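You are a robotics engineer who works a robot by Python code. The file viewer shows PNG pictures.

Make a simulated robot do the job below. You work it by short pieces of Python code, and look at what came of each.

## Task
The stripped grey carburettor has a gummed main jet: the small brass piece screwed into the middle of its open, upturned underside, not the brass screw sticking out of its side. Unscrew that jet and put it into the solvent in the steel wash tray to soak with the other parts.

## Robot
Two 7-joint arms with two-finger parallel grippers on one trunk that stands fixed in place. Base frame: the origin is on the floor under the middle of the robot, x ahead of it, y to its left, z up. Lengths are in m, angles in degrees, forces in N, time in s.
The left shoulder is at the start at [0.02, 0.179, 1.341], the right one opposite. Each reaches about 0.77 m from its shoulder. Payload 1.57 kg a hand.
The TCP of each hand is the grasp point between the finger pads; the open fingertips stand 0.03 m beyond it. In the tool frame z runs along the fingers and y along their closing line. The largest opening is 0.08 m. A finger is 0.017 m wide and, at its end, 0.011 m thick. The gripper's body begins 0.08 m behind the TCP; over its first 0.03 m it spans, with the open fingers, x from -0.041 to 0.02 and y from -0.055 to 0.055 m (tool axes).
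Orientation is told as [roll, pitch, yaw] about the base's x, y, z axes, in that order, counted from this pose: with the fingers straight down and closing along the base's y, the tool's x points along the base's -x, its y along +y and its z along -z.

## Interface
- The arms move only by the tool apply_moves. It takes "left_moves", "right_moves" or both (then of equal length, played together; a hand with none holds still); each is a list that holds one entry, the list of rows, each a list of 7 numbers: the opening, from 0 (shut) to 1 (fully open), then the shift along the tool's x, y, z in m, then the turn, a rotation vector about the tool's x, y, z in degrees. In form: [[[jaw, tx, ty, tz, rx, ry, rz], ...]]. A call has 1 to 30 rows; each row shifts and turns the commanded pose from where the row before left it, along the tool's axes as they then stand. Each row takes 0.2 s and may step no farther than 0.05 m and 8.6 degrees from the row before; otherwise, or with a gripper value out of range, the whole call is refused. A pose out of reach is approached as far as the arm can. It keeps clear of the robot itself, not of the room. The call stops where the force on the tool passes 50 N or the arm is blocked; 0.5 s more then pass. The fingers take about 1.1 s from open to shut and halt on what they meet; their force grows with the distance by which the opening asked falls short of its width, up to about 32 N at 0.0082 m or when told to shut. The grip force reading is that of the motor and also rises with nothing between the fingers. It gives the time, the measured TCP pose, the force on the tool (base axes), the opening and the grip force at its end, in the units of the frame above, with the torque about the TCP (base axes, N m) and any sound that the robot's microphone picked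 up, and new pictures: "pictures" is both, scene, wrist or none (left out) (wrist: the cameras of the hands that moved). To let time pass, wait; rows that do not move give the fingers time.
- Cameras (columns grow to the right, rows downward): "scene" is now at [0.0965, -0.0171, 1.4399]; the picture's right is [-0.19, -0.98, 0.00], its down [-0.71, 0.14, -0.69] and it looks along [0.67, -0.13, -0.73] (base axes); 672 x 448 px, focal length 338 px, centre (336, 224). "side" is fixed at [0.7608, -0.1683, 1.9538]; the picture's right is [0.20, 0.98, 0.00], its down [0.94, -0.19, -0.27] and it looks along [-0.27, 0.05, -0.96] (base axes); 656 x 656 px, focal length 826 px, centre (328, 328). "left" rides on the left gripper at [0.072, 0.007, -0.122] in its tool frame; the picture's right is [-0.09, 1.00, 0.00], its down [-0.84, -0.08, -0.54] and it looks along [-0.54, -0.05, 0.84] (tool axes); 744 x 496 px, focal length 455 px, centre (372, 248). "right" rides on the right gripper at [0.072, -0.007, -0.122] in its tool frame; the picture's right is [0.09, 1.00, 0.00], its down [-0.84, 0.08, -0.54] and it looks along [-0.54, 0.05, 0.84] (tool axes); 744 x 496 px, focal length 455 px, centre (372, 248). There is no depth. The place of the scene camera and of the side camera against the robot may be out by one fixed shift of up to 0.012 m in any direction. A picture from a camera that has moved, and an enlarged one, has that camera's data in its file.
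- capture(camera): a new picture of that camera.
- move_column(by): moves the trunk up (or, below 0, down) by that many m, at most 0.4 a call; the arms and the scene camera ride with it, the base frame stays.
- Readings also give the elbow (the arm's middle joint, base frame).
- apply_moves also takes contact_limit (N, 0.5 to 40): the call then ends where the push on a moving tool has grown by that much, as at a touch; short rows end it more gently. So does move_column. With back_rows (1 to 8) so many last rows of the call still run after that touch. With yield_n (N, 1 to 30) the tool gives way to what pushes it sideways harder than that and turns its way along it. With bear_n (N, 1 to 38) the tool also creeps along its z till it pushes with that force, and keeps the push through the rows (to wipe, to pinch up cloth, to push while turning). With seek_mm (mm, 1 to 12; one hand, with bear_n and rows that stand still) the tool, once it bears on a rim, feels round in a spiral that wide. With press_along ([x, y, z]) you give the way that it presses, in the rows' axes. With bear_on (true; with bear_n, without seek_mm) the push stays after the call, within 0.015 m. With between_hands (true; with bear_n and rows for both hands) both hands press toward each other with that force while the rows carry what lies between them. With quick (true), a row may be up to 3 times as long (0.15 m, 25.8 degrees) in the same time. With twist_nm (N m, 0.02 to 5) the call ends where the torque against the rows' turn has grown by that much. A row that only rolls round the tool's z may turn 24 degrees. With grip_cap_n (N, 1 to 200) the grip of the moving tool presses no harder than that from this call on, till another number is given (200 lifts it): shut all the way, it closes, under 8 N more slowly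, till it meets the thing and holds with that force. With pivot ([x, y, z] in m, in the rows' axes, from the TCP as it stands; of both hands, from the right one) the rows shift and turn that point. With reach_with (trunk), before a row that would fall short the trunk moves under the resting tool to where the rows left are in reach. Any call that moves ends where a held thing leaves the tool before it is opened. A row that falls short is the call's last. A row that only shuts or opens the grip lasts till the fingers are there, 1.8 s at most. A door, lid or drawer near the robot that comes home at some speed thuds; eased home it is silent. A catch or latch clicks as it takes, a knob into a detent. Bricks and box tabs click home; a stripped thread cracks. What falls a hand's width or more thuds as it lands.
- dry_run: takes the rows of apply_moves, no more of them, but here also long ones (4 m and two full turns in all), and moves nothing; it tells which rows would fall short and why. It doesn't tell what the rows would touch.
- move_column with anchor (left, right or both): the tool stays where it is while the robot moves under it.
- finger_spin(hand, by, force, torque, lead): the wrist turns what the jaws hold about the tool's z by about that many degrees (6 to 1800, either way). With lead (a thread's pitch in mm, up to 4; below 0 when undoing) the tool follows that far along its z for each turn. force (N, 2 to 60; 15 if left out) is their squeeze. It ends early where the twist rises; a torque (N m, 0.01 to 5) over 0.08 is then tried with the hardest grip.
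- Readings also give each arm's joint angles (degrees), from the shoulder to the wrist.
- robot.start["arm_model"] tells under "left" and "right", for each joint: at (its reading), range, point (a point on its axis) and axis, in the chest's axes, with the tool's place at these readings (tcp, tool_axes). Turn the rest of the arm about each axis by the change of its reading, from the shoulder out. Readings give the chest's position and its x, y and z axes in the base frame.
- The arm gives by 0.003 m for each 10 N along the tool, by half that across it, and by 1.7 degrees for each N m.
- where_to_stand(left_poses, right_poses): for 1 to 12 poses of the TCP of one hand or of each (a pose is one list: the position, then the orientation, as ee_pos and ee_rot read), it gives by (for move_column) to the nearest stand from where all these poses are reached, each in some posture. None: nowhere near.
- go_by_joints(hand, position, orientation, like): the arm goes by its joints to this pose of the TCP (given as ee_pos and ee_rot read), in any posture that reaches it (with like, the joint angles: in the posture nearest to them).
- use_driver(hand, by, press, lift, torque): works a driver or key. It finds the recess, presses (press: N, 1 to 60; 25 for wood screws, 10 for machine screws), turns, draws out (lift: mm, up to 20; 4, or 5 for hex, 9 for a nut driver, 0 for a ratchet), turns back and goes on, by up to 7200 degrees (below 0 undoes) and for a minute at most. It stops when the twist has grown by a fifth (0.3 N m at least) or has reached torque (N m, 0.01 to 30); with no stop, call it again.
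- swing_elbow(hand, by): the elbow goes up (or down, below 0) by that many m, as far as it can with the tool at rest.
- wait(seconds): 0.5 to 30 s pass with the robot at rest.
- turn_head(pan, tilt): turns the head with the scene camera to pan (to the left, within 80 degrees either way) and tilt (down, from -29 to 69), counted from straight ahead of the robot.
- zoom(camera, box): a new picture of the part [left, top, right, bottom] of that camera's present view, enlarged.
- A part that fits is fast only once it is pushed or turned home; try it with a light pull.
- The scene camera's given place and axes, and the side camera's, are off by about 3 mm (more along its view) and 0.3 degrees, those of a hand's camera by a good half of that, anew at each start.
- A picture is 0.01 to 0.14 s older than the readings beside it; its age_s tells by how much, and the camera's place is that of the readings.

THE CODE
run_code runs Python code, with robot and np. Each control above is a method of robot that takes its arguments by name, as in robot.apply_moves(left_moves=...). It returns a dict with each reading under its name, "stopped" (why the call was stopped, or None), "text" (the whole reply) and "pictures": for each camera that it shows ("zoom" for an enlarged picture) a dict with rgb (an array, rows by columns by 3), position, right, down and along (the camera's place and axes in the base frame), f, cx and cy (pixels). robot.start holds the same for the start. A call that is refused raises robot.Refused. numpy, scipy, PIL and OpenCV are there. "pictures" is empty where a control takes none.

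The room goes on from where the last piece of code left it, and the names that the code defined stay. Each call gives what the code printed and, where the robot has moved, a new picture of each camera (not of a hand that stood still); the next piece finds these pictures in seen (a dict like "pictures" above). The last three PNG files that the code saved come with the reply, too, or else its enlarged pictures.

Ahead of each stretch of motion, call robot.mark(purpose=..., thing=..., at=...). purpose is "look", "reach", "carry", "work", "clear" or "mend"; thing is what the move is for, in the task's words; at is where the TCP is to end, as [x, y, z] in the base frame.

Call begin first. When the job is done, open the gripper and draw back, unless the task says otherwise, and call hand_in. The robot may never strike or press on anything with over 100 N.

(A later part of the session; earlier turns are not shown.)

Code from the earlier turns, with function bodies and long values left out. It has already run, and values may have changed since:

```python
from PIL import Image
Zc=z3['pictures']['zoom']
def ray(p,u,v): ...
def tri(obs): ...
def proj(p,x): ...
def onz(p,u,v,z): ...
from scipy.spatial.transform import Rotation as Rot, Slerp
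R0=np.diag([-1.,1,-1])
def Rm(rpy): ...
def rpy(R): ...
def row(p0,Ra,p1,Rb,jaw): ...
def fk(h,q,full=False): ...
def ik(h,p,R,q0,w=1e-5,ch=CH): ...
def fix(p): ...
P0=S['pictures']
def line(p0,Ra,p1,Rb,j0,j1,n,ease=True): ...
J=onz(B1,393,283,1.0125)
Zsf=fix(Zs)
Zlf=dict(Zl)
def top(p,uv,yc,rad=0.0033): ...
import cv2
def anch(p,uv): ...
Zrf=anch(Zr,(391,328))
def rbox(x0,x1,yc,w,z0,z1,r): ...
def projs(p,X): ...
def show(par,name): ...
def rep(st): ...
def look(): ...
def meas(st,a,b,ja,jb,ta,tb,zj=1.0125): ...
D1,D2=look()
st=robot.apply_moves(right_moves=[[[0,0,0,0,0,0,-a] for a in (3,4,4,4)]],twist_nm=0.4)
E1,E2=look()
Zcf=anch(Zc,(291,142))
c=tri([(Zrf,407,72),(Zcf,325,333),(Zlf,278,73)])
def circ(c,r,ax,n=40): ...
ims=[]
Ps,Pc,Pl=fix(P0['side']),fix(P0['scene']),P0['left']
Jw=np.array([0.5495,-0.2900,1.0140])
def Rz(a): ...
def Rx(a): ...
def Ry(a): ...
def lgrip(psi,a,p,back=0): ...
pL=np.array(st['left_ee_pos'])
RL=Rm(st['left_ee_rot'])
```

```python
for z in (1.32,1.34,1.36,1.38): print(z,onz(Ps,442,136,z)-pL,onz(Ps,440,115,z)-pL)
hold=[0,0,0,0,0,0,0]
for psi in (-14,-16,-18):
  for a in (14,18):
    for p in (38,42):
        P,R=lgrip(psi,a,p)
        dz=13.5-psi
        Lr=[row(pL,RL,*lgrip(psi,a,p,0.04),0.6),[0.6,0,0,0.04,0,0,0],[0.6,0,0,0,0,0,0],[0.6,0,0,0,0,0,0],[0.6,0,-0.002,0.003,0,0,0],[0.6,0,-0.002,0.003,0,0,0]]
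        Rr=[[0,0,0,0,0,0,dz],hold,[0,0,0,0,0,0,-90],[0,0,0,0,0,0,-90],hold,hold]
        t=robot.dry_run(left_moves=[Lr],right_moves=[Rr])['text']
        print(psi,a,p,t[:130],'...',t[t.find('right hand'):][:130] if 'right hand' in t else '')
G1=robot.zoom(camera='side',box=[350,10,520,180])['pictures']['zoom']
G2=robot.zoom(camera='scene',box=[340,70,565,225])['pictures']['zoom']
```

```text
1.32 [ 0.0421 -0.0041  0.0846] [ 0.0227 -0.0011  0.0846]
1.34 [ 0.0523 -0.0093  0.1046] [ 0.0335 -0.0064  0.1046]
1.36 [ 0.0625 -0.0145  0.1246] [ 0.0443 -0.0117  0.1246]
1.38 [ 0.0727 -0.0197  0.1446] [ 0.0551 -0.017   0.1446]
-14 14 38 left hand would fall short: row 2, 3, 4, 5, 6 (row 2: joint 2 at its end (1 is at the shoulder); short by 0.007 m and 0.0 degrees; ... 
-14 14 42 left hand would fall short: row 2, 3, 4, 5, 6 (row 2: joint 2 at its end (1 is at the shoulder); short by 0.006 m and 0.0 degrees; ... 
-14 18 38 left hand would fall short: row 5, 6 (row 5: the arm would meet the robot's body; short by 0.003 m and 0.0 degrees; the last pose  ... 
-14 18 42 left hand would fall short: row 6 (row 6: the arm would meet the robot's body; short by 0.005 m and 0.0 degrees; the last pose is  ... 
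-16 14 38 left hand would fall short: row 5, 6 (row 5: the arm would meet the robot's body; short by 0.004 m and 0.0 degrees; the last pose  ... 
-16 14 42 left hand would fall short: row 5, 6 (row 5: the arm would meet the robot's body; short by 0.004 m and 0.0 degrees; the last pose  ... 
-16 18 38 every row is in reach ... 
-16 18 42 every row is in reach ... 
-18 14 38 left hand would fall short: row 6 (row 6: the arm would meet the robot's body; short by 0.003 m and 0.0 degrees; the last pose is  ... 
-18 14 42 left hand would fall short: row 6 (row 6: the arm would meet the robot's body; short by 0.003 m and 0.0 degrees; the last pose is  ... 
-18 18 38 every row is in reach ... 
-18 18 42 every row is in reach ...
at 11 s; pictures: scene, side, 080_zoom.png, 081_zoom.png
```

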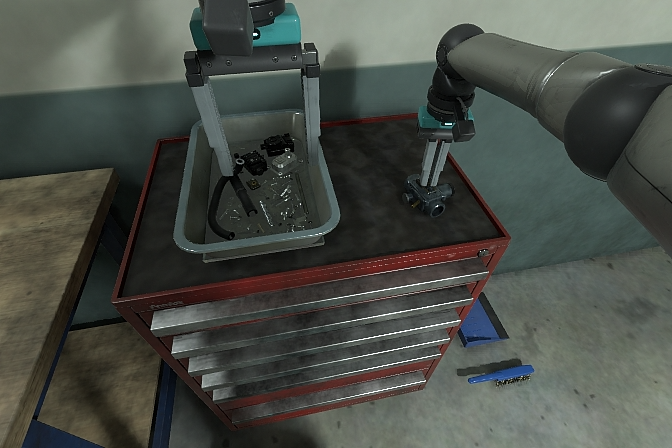

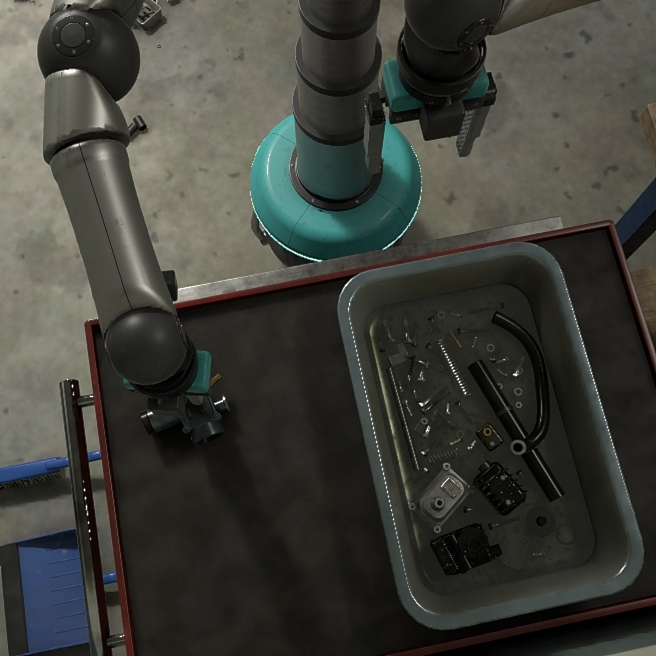

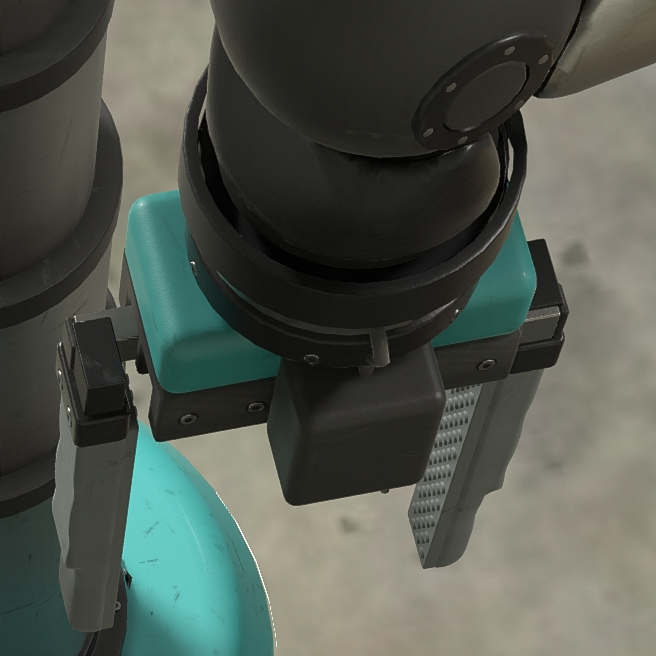

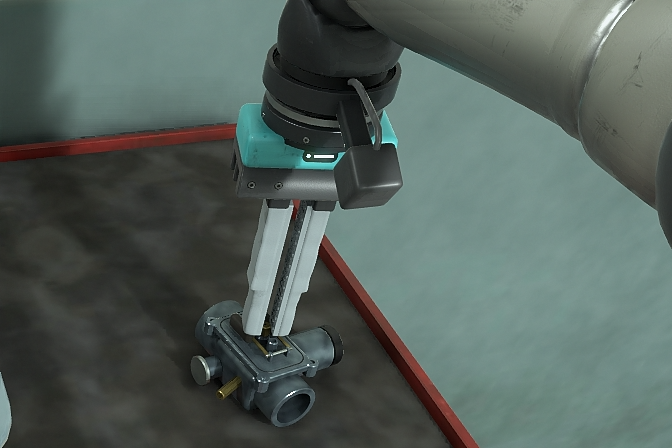

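```python
def bez(ctrl,Ra,Rb,j0,j1,n,rs=(0,1)):
    from math import comb
    ctrl=[np.array(c,float) for c in ctrl];m=len(ctrl)-1
    sl=Slerp([0,1],Rot.from_matrix([Ra,Rb]));rows=[];pp,Rp=ctrl[0],Ra;poses=[]
    for i in range(1,n+1):
        t=i/n;s=t*t*(3-2*t)
        p=sum(comb(m,k)*s**k*(1-s)**(m-k)*ctrl[k] for k in range(m+1))
        R=sl(float(np.clip((s-rs[0])/(rs[1]-rs[0]),0,1))).as_matrix()
        rows.append(row(pp,Rp,p,R,j0+(j1-j0)*min(1,t*1.3)));pp,Rp=p,R;poses.append((p,R))
    return rows,poses
Pp,Rg=lgrip(-18,16,40,0.025)
rows,poses=bez([pL,pL+[0,-0.09,-0.06],lgrip(-18,16,40,0.11)[0],Pp],RL,Rg,1,0.56,16,(0,0.9))
for p,R in poses[1::2]: print((p+0.03*R[:,2]).round(3),(p+R@[0.09,0,-0.12]).round(3))
w=np.diff([t*t*(3-2*t) for t in np.linspace(0,1,12)])*32.5
Rr=[[0,0,0,0,0,0,float(a)] for a in w]+[hold]*5
t=robot.dry_run(left_moves=[rows],right_moves=[Rr])['text'];print(t)
if t.startswith('every'):
    robot.mark(purpose='reach',thing='carburettor',at=lgrip(-18,16,40)[0].tolist())
    st=robot.apply_moves(left_moves=[rows],right_moves=[Rr]);print(st['stopped'],st['text'])
    H1=robot.zoom(camera='left',box=[260,90,500,250])['pictures']['zoom']
    H2=robot.zoom(camera='right',box=[170,0,500,220])['pictures']['zoom']
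    H3=robot.zoom(camera='side',box=[130,300,290,460])['pictures']['zoom']
```

```text
[ 0.401 -0.021  1.197] [ 0.305 -0.017  1.343]
[ 0.406 -0.055  1.174] [ 0.295 -0.042  1.309]
[ 0.415 -0.105  1.138] [ 0.287 -0.079  1.254]
[ 0.43  -0.16   1.094] [ 0.286 -0.122  1.185]
[ 0.45  -0.21   1.052] [ 0.295 -0.16   1.115]
[ 0.473 -0.246  1.02 ] [ 0.312 -0.188  1.056]
[ 0.491 -0.264  1.   ] [ 0.329 -0.203  1.026]
[ 0.498 -0.269  0.992] [ 0.336 -0.208  1.019]
every row is in reach
None clock: 14.3
left_ee_pos: [0.479, -0.2564, 1.0102]
left_ee_rot: [-23.9, -47.0, -0.1]
left_ft_force: [0.5, -0.5, 0.1]
left_torque: [-0.02, -0.01, 0.0]
left_grip_width: 0.0461
left_grip_force: 0.0
left_joint angles: [69.7, -16.0, -108.1, 60.1, -156.8, 46.7, -78.1]
left_elbow: [0.2757, 0.0716, 1.2377]
right_ee_pos: [0.5494, -0.2894, 1.0414]
right_ee_rot: [0.0, -0.2, -46.7]
right_ft_force: [0.3, -0.1, 0.1]
right_torque: [0.0, 0.02, -0.05]
right_grip_width: 0.006
right_grip_force: 27.4
right_joint angles: [79.1, 29.9, -85.9, 38.1, 85.1, -81.6, 54.9]
right_elbow: [0.2841, -0.3002, 1.2911]
left joints allow a turn about the tool's z of: [110.0, -260.0]
right joints allow a turn about the tool's z of: [110.0, -220.0]
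trunk travel left (down, up): [-0.394, 0.176]
chest position: [0.0003, 0.0008, 1.3403]
chest axes: [[1.0, 0.0, 0.0], [0.0, 1.0, 0.0001], [0.0, -0.0001, 1.0]]
head pan, tilt: [-11.2, 46.7]
at 14 s; pictures: scene, right, left, side, 085_zoom.png, 086_zoom.png, 087_zoom.png
```

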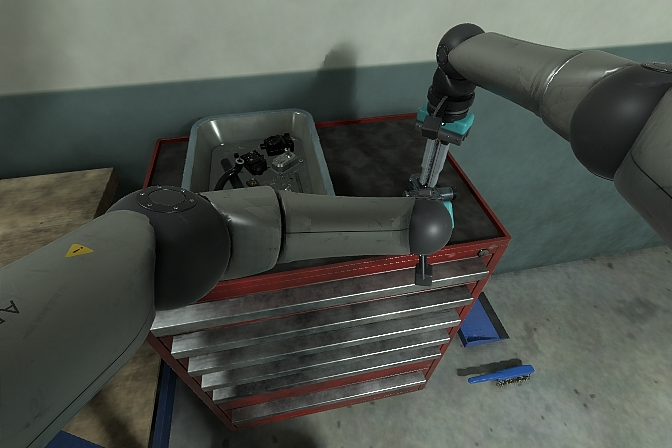

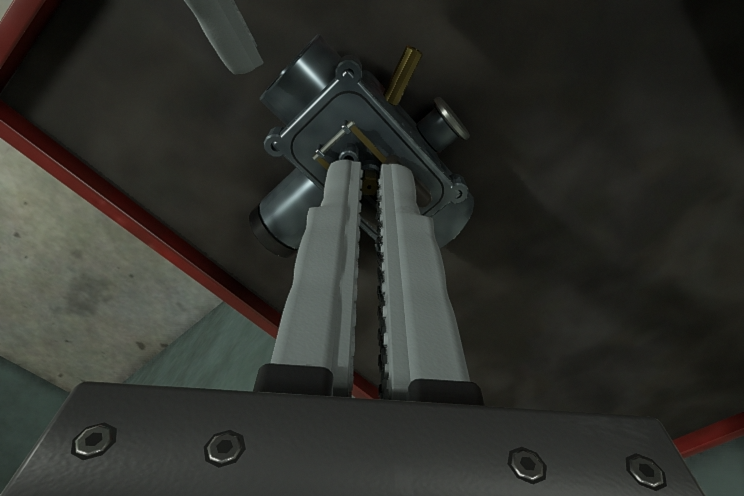

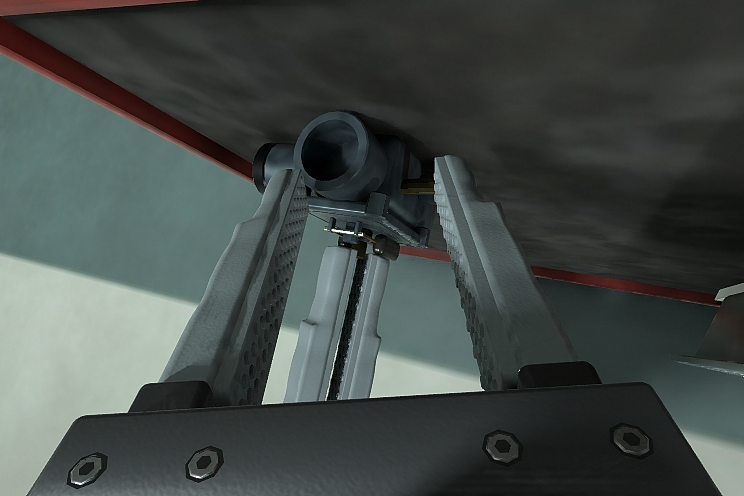

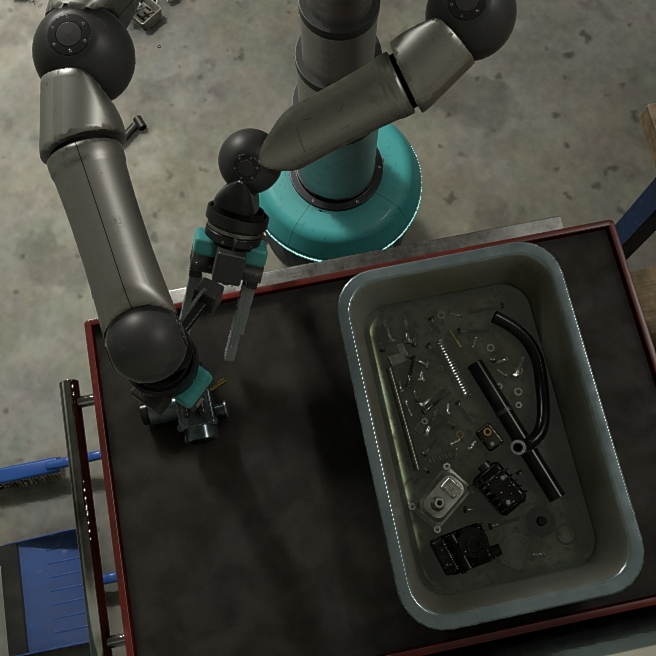

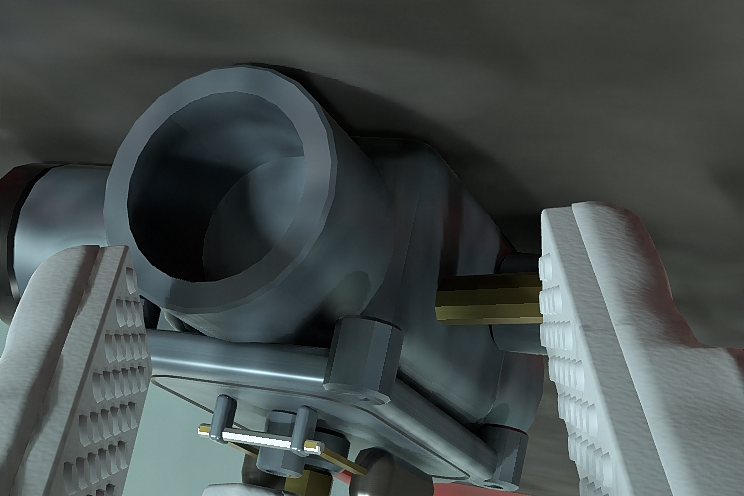

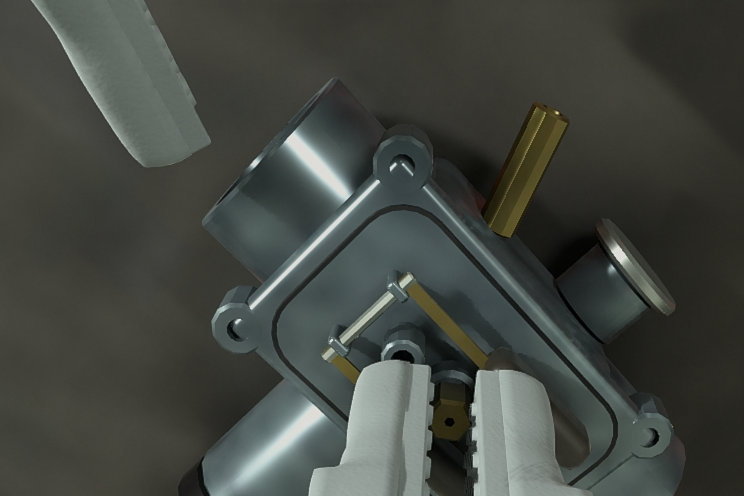

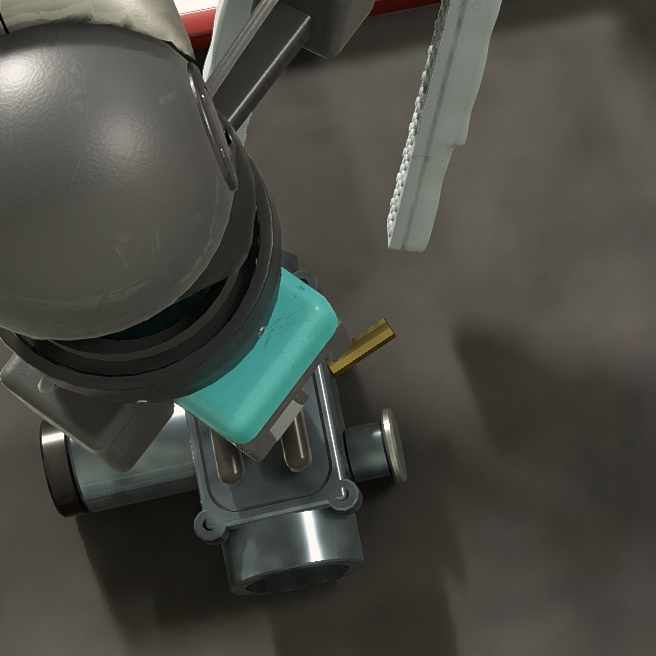

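```python
zl=J[2]-0.0147
a=onz(H2,236,329,zl);b=onz(H2,402,166,zl);c_=onz(H2,651,437,zl)
print(a,b,c_,(a+c_)/2,'yaw',np.degrees(np.arctan2(*(c_-b)[[1,0]])),np.degrees(np.arctan2(*(b-a)[[1,0]]))-90)
print('jet',onz(H2,449,422,J[2]))
I1=robot.zoom(camera='left',box=[300,205,424,288])['pictures']['zoom']
I2=robot.zoom(camera='right',box=[305,135,429,218])['pictures']['zoom']
```

```text
[ 0.5163 -0.3085  0.9978] [ 0.5157 -0.2703  0.9978] [ 0.5782 -0.2686  0.9978] [ 0.5472 -0.2886  0.9978] yaw 1.6005925235867677 0.9507565766778328
jet [ 0.5472 -0.2887  1.0125]
at 14 s; pictures: 089_zoom.png, 090_zoom.png
```

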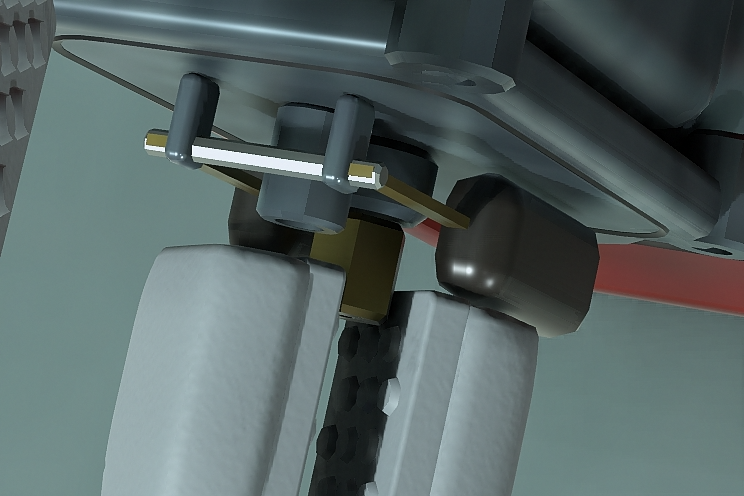

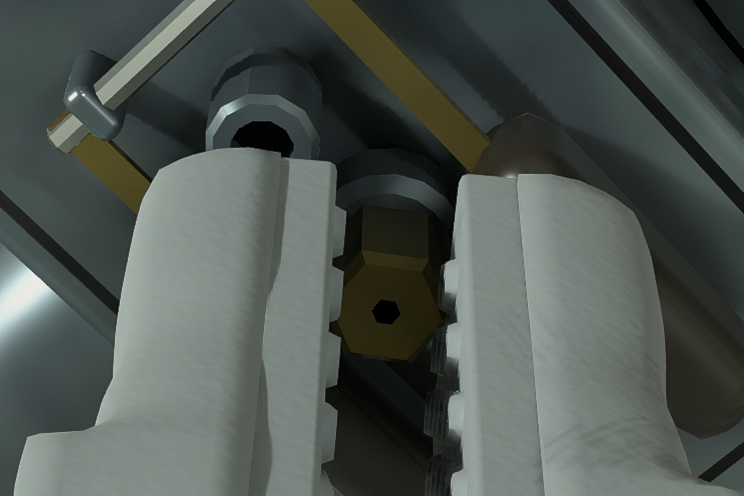

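```python
def bright(p,box,g=3,size=560):
    return cv2.resize(np.clip(p['rgb'][box[1]:box[3],box[0]:box[2]].astype(float)*g,0,255).astype(np.uint8),(size,size),interpolation=cv2.INTER_CUBIC)
def topview(p,uv,z,half=0.007,n=420,g=3):
    c=onz(p,*uv,z);s=np.linspace(half,-half,n);X,Y=np.meshgrid(s,s,indexing='ij')
    q=projs(p,np.c_[X.ravel(),Y.ravel(),0*X.ravel()]+c).reshape(n,n,2).astype(np.float32)
    return np.clip(cv2.remap(p['rgb'],q[...,0]-.5,q[...,1]-.5,cv2.INTER_CUBIC).astype(float)*g,0,255).astype(np.uint8)
Image.fromarray(np.hstack([topview(D1,(387,314),J[2]),topview(E1,(387,314),J[2]),topview(I2,(386,312),J[2])])).save('t.png')
```

```text
at 14 s; pictures: t.png
```

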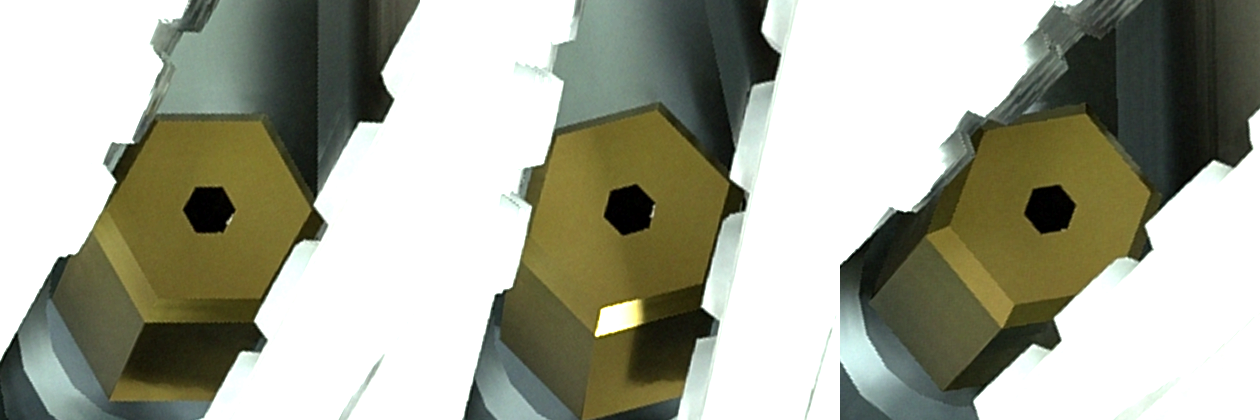

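```python
robot.mark(purpose='mend',thing='carburettor',at=[0.5494,-0.2896,1.0424])
st=robot.apply_moves(right_moves=[[[0,0,0,-0.0007,0,0,1.5],[0,0,0,-0.0003,0,0,3]]+[[0,0,0,0,0,0,a] for a in (3.5,3.5,3.5,3,2)]+[hold,hold]]);rep(st)
H2=robot.zoom(camera='right',box=[170,0,500,220])['pictures']['zoom']
I1=robot.zoom(camera='left',box=[300,205,424,288])['pictures']['zoom']
I2=robot.zoom(camera='right',box=[305,135,429,218])['pictures']['zoom']
```

```text
None | clock: 16.9 | right_ee_pos: [0.5499, -0.2894, 1.0427] | right_ee_rot: [0.1, -0.1, -66.8] | right_ft_force: [-0.8, 0.1, -0.4] | right_mean force: [-0.05, 0.0, -0.12] | right_torque: [0.01, -0.02, 0.03] | right_grip_width: 0.0058 | right_grip_force: 27.0 | right_joint angles: [78.7, 30.0, -84.4, 38.5, 83.9, -82.2, 75.2] | right joints allow a turn about the tool's z of: [90.0, -240.0] | chest position: [0.0007, 0.0008, 1.3403]
at 17 s; pictures: scene, right, side, 092_zoom.png, 093_zoom.png, 094_zoom.png
```

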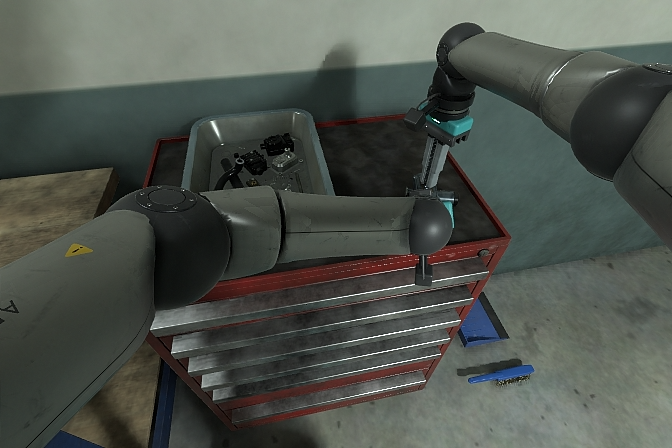

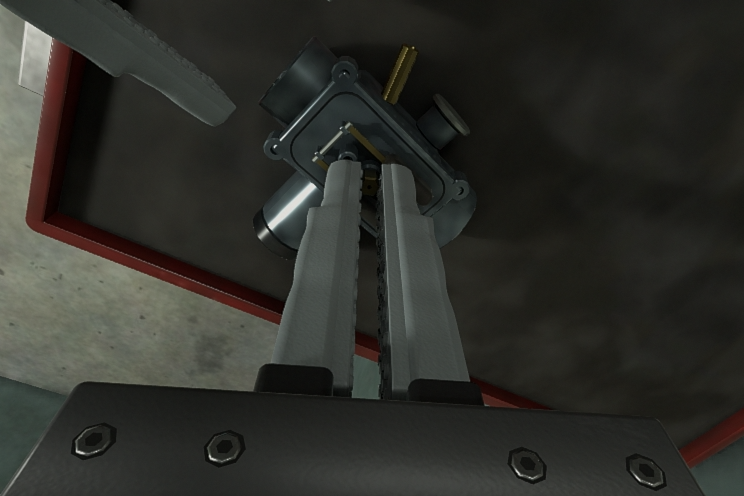

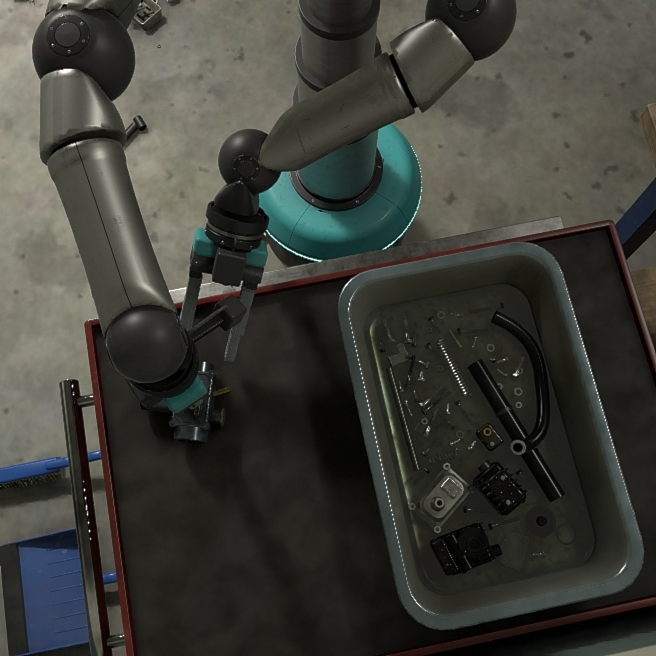

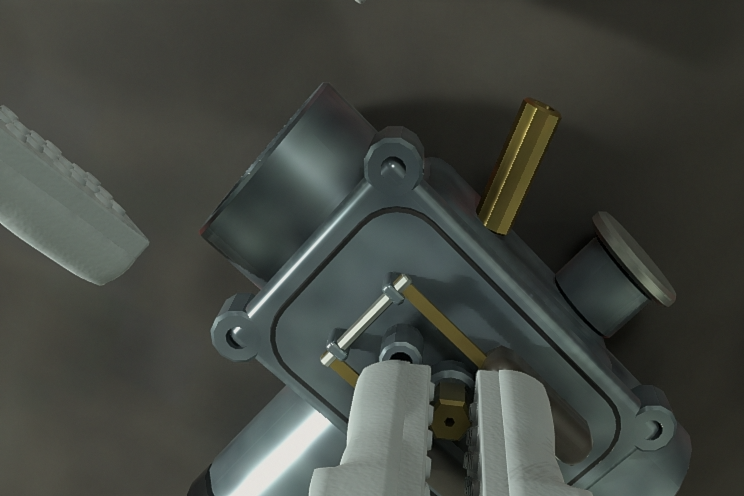

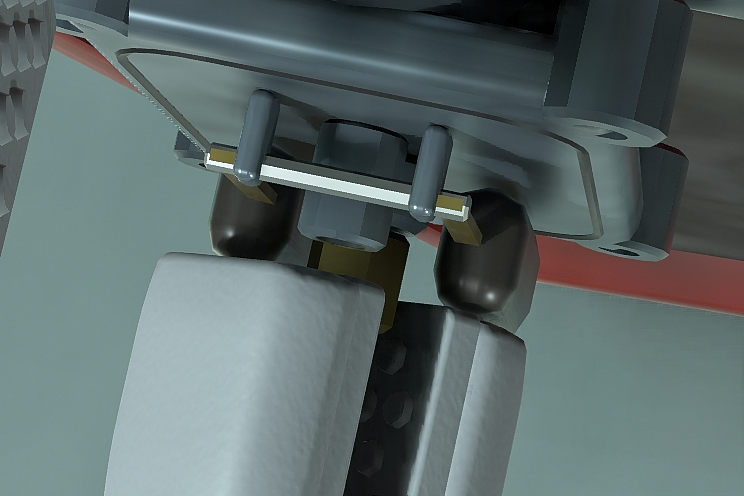

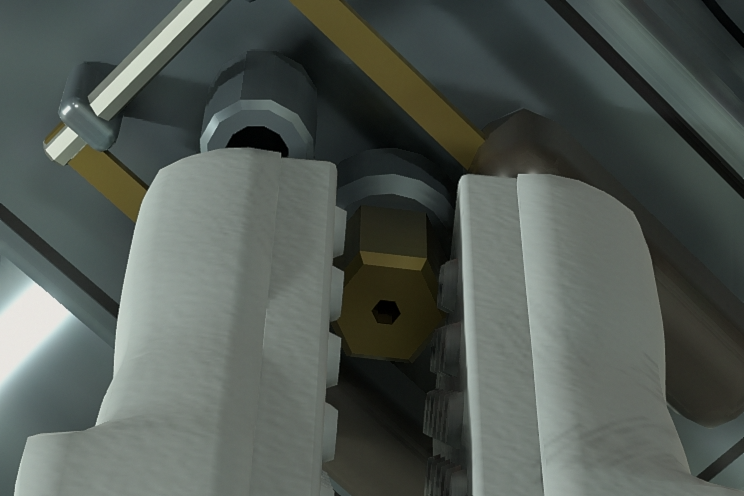

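```python
a=onz(H2,235,338,zl);b=onz(H2,393,169,zl);c_=onz(H2,655,429,zl)
print(a,b,c_,(a+c_)/2,'yaw',np.degrees(np.arctan2(*(c_-b)[[1,0]])),np.degrees(np.arctan2(*(b-a)[[1,0]]))-90)
H1=robot.zoom(camera='left',box=[260,90,500,250])['pictures']['zoom']
pL=np.array(st['left_ee_pos']);RL=Rm(st['left_ee_rot']);print(pL,Pp,st['left_ee_rot'],rpy(Rg))
def draw(p,sets,name,g=1.8):
    im=np.clip(p['rgb'].astype(float)*g,0,255).astype(np.uint8).copy()
    for X,col in sets: cv2.polylines(im,[projs(p,np.array(X)).round().astype(np.int32)],True,col,1)
    Image.fromarray(im).save(name)
def tips(p,R,w): return [([p+R@[x,s*y,0.03] for x,y in((-.0085,w/2),(.0085,w/2),(.0085,w/2+.011),(-.0085,w/2+.011))],(0,255,0)) for s in(1,-1)]
sp=circ(np.array([-0.0457,0,-0.036]),0.017,0)@Rz(-20).T+Jw+[0.0003,0.0006,0]
draw(H1,[(sp,(255,0,0))]+tips(pL,RL,st['left_grip_width']),'a.png');draw(H2,[(sp,(255,0,0))]+tips(pL,RL,st['left_grip_width']),'b.png')
```

```text
[ 0.5135 -0.2987  0.9978] [ 0.5246 -0.2619  0.9978] [ 0.585  -0.279   0.9978] [ 0.5493 -0.2889  0.9978] yaw -15.888864081085831 -16.79254287324619
[ 0.479  -0.2564  1.0103] [ 0.4777 -0.2564  1.011 ] [-23.9, -47.0, -0.1] [-24.0415 -47.423    0.1849]
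at 17 s; pictures: a.png, b.png
```

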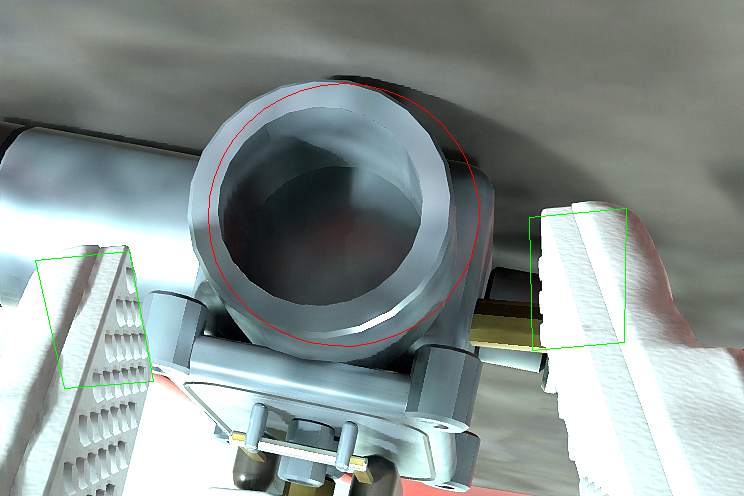

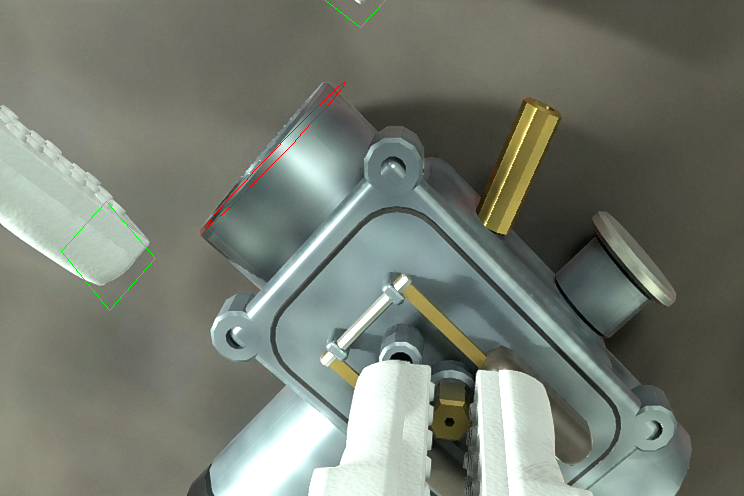

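```python
Jw=np.array([0.5498,-0.2897,1.0140])
Pg,Rg=lgrip(-16.5,17,40)
rows=line(pL,RL,Pg,Rg,0.56,0.54,6)
Rr=[[0,0,0,0.0005,0,0,0],[0,0,0,0.0005,0,0,0]]+[hold]*4
t=robot.dry_run(left_moves=[rows],right_moves=[Rr])['text'];print(t,Pg,rpy(Rg))
if t.startswith('every'):
    robot.mark(purpose='reach',thing='carburettor',at=Pg.tolist())
    st=robot.apply_moves(left_moves=[rows],right_moves=[Rr],contact_limit=4);print(st['stopped'],st['text'])
    H1=robot.zoom(camera='left',box=[250,120,490,280])['pictures']['zoom']
    H2=robot.zoom(camera='right',box=[170,0,500,220])['pictures']['zoom']
    H3=robot.zoom(camera='side',box=[150,330,270,450])['pictures']['zoom']
```

```text
every row is in reach [ 0.4944 -0.2674  0.9954] [-25.4373 -47.1024   2.7101]
None clock: 18.7
left_ee_pos: [0.4935, -0.2647, 0.9953]
left_ee_rot: [-25.6, -47.4, 2.8]
left_ft_force: [-0.9, 0.7, 0.2]
left_torque: [0.02, 0.01, 0.0]
left_grip_width: 0.0431
left_grip_force: 0.1
left_joint angles: [66.5, -20.8, -108.7, 48.1, -157.7, 41.3, -78.4]
left_elbow: [0.2548, 0.0512, 1.2268]
right_ee_pos: [0.5497, -0.2908, 1.0417]
right_ee_rot: [0.1, -0.1, -66.8]
right_ft_force: [0.1, 0.7, 0.0]
right_torque: [-0.02, -0.01, 0.02]
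right_grip_width: 0.0058
right_grip_force: 27.4
right_joint angles: [78.7, 29.9, -84.4, 38.2, 83.9, -82.1, 75.0]
right_elbow: [0.281, -0.2988, 1.2916]
left joints allow a turn about the tool's z of: [100.0, -260.0]
right joints allow a turn about the tool's z of: [90.0, -240.0]
trunk travel left (down, up): [-0.394, 0.176]
chest position: [0.0007, 0.0008, 1.3403]
chest axes: [[1.0, 0.0, -0.0002], [0.0, 1.0, 0.0001], [0.0002, -0.0001, 1.0]]
head pan, tilt: [-11.2, 46.7]
at 19 s; pictures: scene, left, side, 099_zoom.png, 100_zoom.png, 101_zoom.png
```

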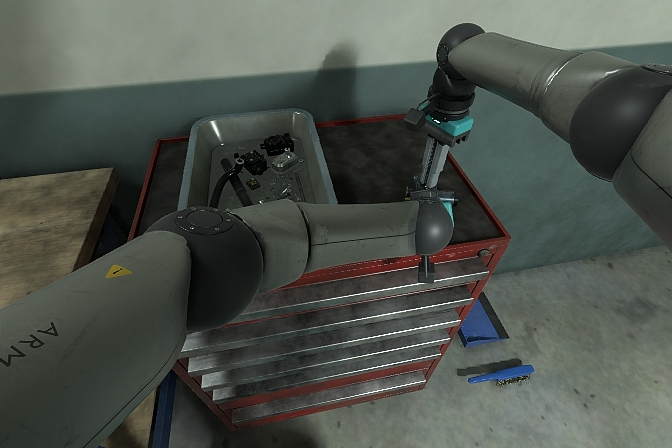

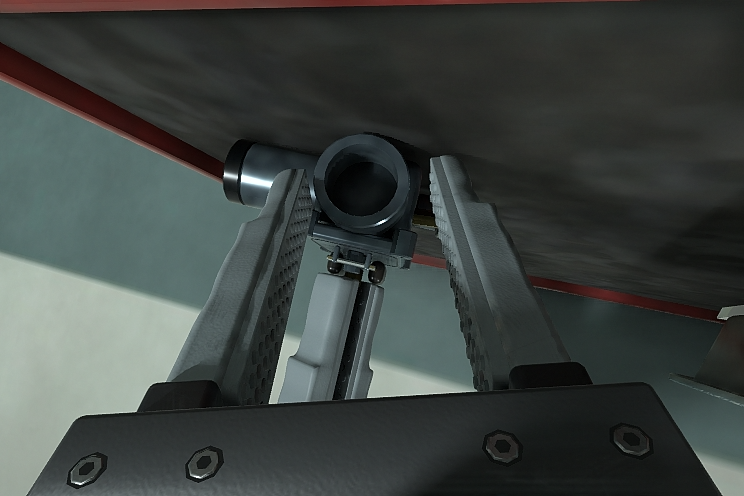

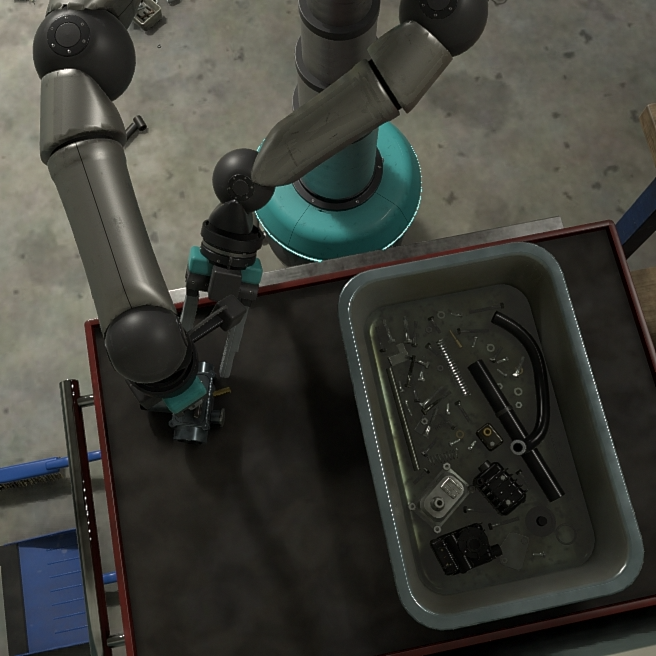

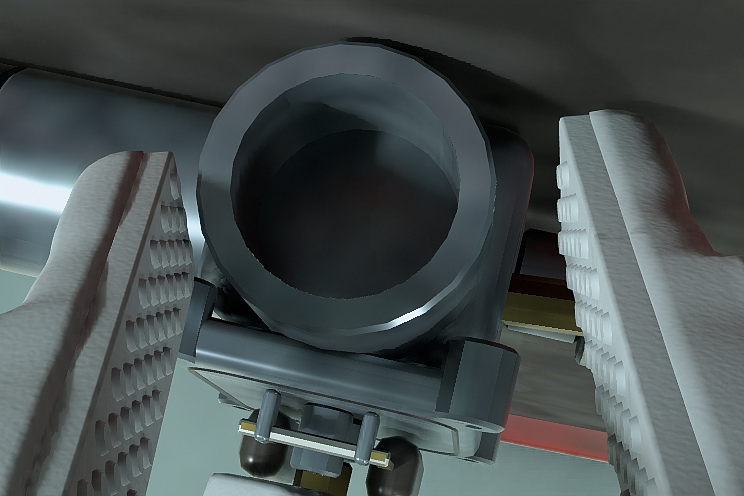

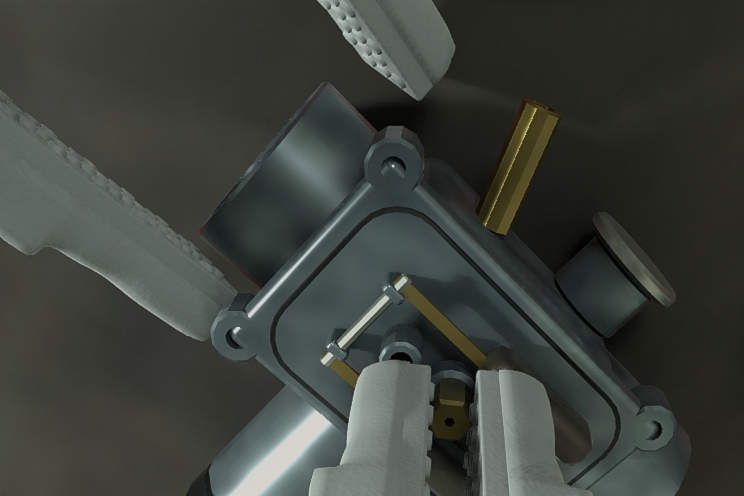

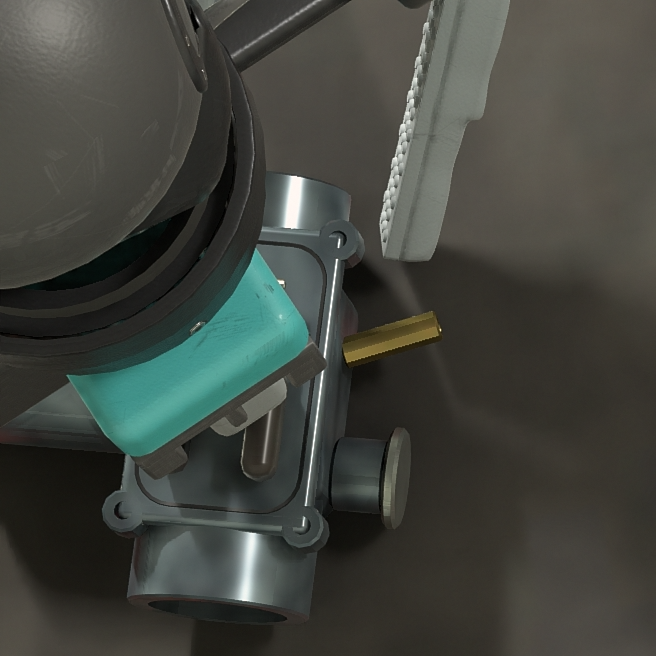

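```python
rows=[[0.54,0,-0.0015,0,0,0,0],[0.54,0,-0.0015,0,0,0,0],[0.5,0,0,0,0,0,0],[0,0,0,0,0,0,0],hold,hold]
t=robot.dry_run(left_moves=[rows])['text'];print(t)
if t.startswith('every'):
    robot.mark(purpose='reach',thing='carburettor',at=[0.4927,-0.2675,0.9962])
    st=robot.apply_moves(left_moves=[rows],grip_cap_n=18);print(st['stopped'],st['text'])
    H1=robot.zoom(camera='left',box=[250,120,490,280])['pictures']['zoom']
    H2=robot.zoom(camera='right',box=[170,0,500,220])['pictures']['zoom']
    I1=robot.zoom(camera='left',box=[294,230,418,313])['pictures']['zoom']
```

```text
every row is in reach
None clock: 20.8
left_ee_pos: [0.4946, -0.269, 0.9955]
left_ee_rot: [-26.0, -47.2, 3.4]
left_ft_force: [0.5, 2.4, 0.2]
left_mean force: [0.36, 0.93, 0.15]
left_torque: [-0.09, -0.01, 0.12]
left_grip_width: 0.0322
left_grip_force: 15.6
left_joint angles: [66.2, -21.8, -108.5, 46.9, -157.5, 41.4, -78.3]
left_elbow: [0.2541, 0.044, 1.2284]
right_ee_pos: [0.5503, -0.2906, 1.0423]
right_ee_rot: [0.1, -0.2, -66.8]
right_ft_force: [0.7, -1.6, 0.8]
right_mean force: [-0.12, -0.79, -0.11]
right_torque: [-0.03, -0.02, 0.02]
right_grip_width: 0.0058
right_grip_force: 27.5
right_joint angles: [78.7, 29.9, -84.4, 38.2, 83.8, -82.1, 75.1]
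right_elbow: [0.281, -0.2988, 1.2916]
left joints allow a turn about the tool's z of: [100.0, -260.0]
trunk travel left (down, up): [-0.394, 0.176]
chest position: [0.0006, 0.0009, 1.3403]
chest axes: [[1.0, 0.0, -0.0001], [0.0, 1.0, 0.0], [0.0001, 0.0, 1.0]]
head pan, tilt: [-11.2, 46.7]
at 21 s; pictures: scene, left, side, 105_zoom.png, 106_zoom.png, 107_zoom.png
```

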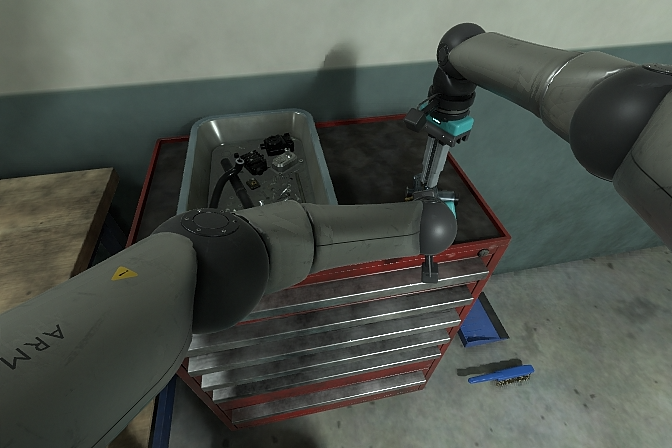

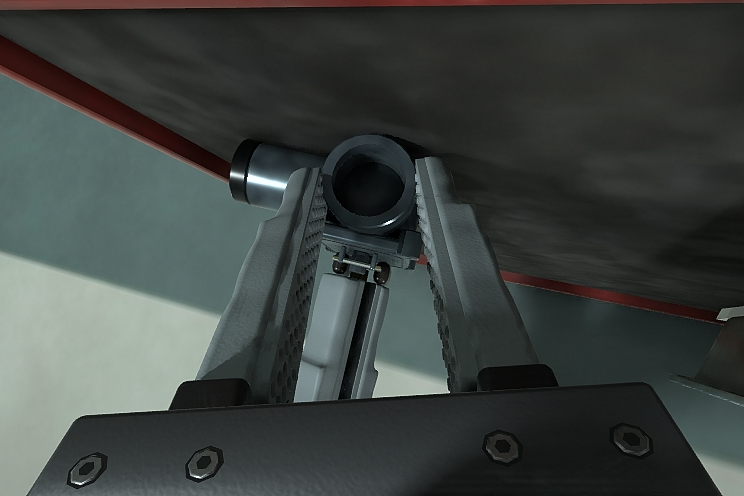

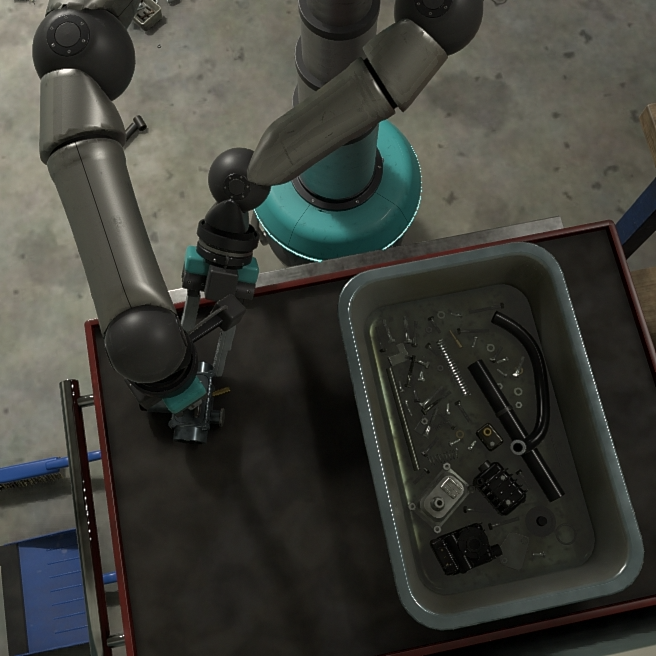

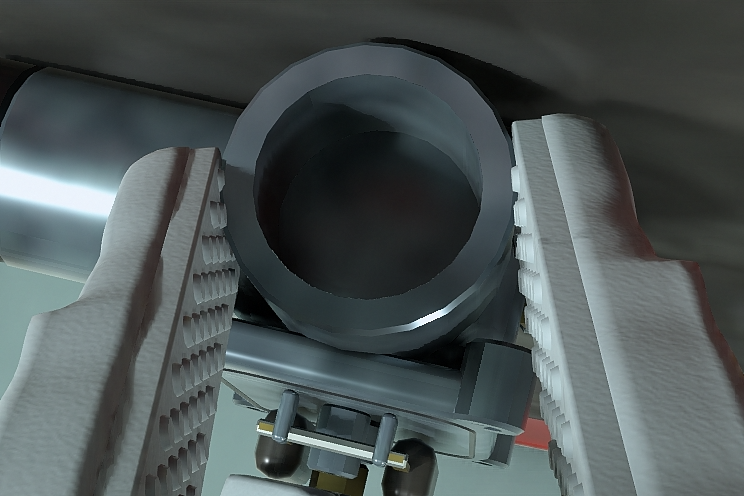

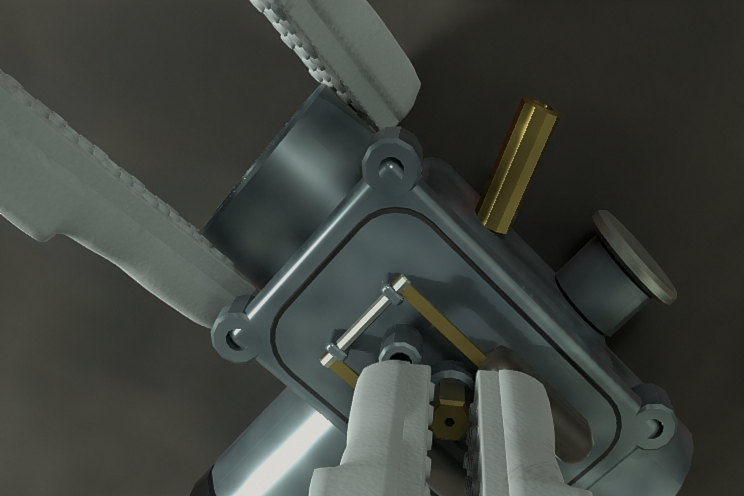

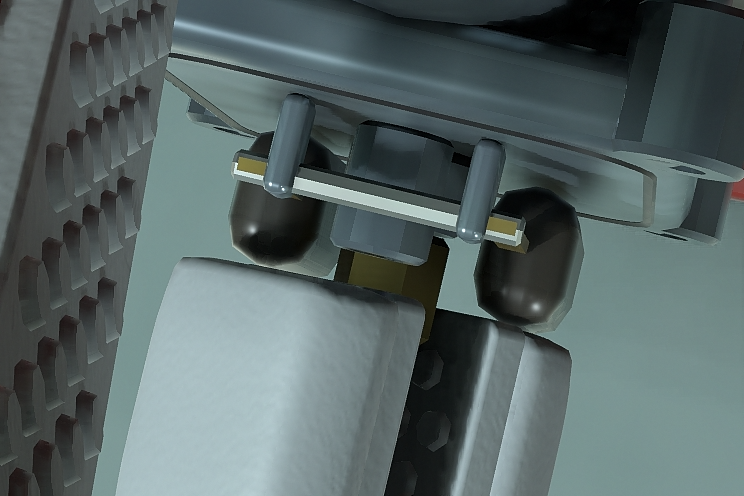

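```python
rows=[[0,0,0,-0.0008*a/360,0,0,-a] for a in (4,8,12,18,20,18,10)]
print(robot.dry_run(right_moves=[rows+[[0,0,0,0,0,0,-130]]])['text'])
robot.mark(purpose='work',thing='main jet',at=[0.550,-0.2906,1.0423])
st=robot.apply_moves(right_moves=[rows],twist_nm=0.4,grip_cap_n=200);rep(st);print(st['left_ee_pos'],st['left_ft_force'],st['left_grip_width'])
def look2():
    return robot.zoom(camera='left',box=[294,230,418,313])['pictures']['zoom'],robot.zoom(camera='right',box=[305,135,429,218])['pictures']['zoom']
I1,I2=look2()
```

```text
every row is in reach
None | clock: 22.6 | right_ee_pos: [0.5504, -0.2903, 1.0422] | right_ee_rot: [-0.1, -0.1, 23.3] | right_ft_force: [-0.7, -3.0, 0.5] | right_torque: [-0.09, 0.01, -0.01] | right_grip_width: 0.0058 | right_grip_force: 27.0 | right_joint angles: [79.8, 29.7, -87.6, 37.7, 86.7, -81.3, -15.3] | right joints allow a turn about the tool's z of: [180.0, -150.0] | chest position: [0.0004, 0.0007, 1.3401]
[0.4944, -0.269, 0.9951] [1.6, 3.2, -0.2] 0.0322
at 23 s; pictures: scene, right, side, 111_zoom.png, 112_zoom.png
```

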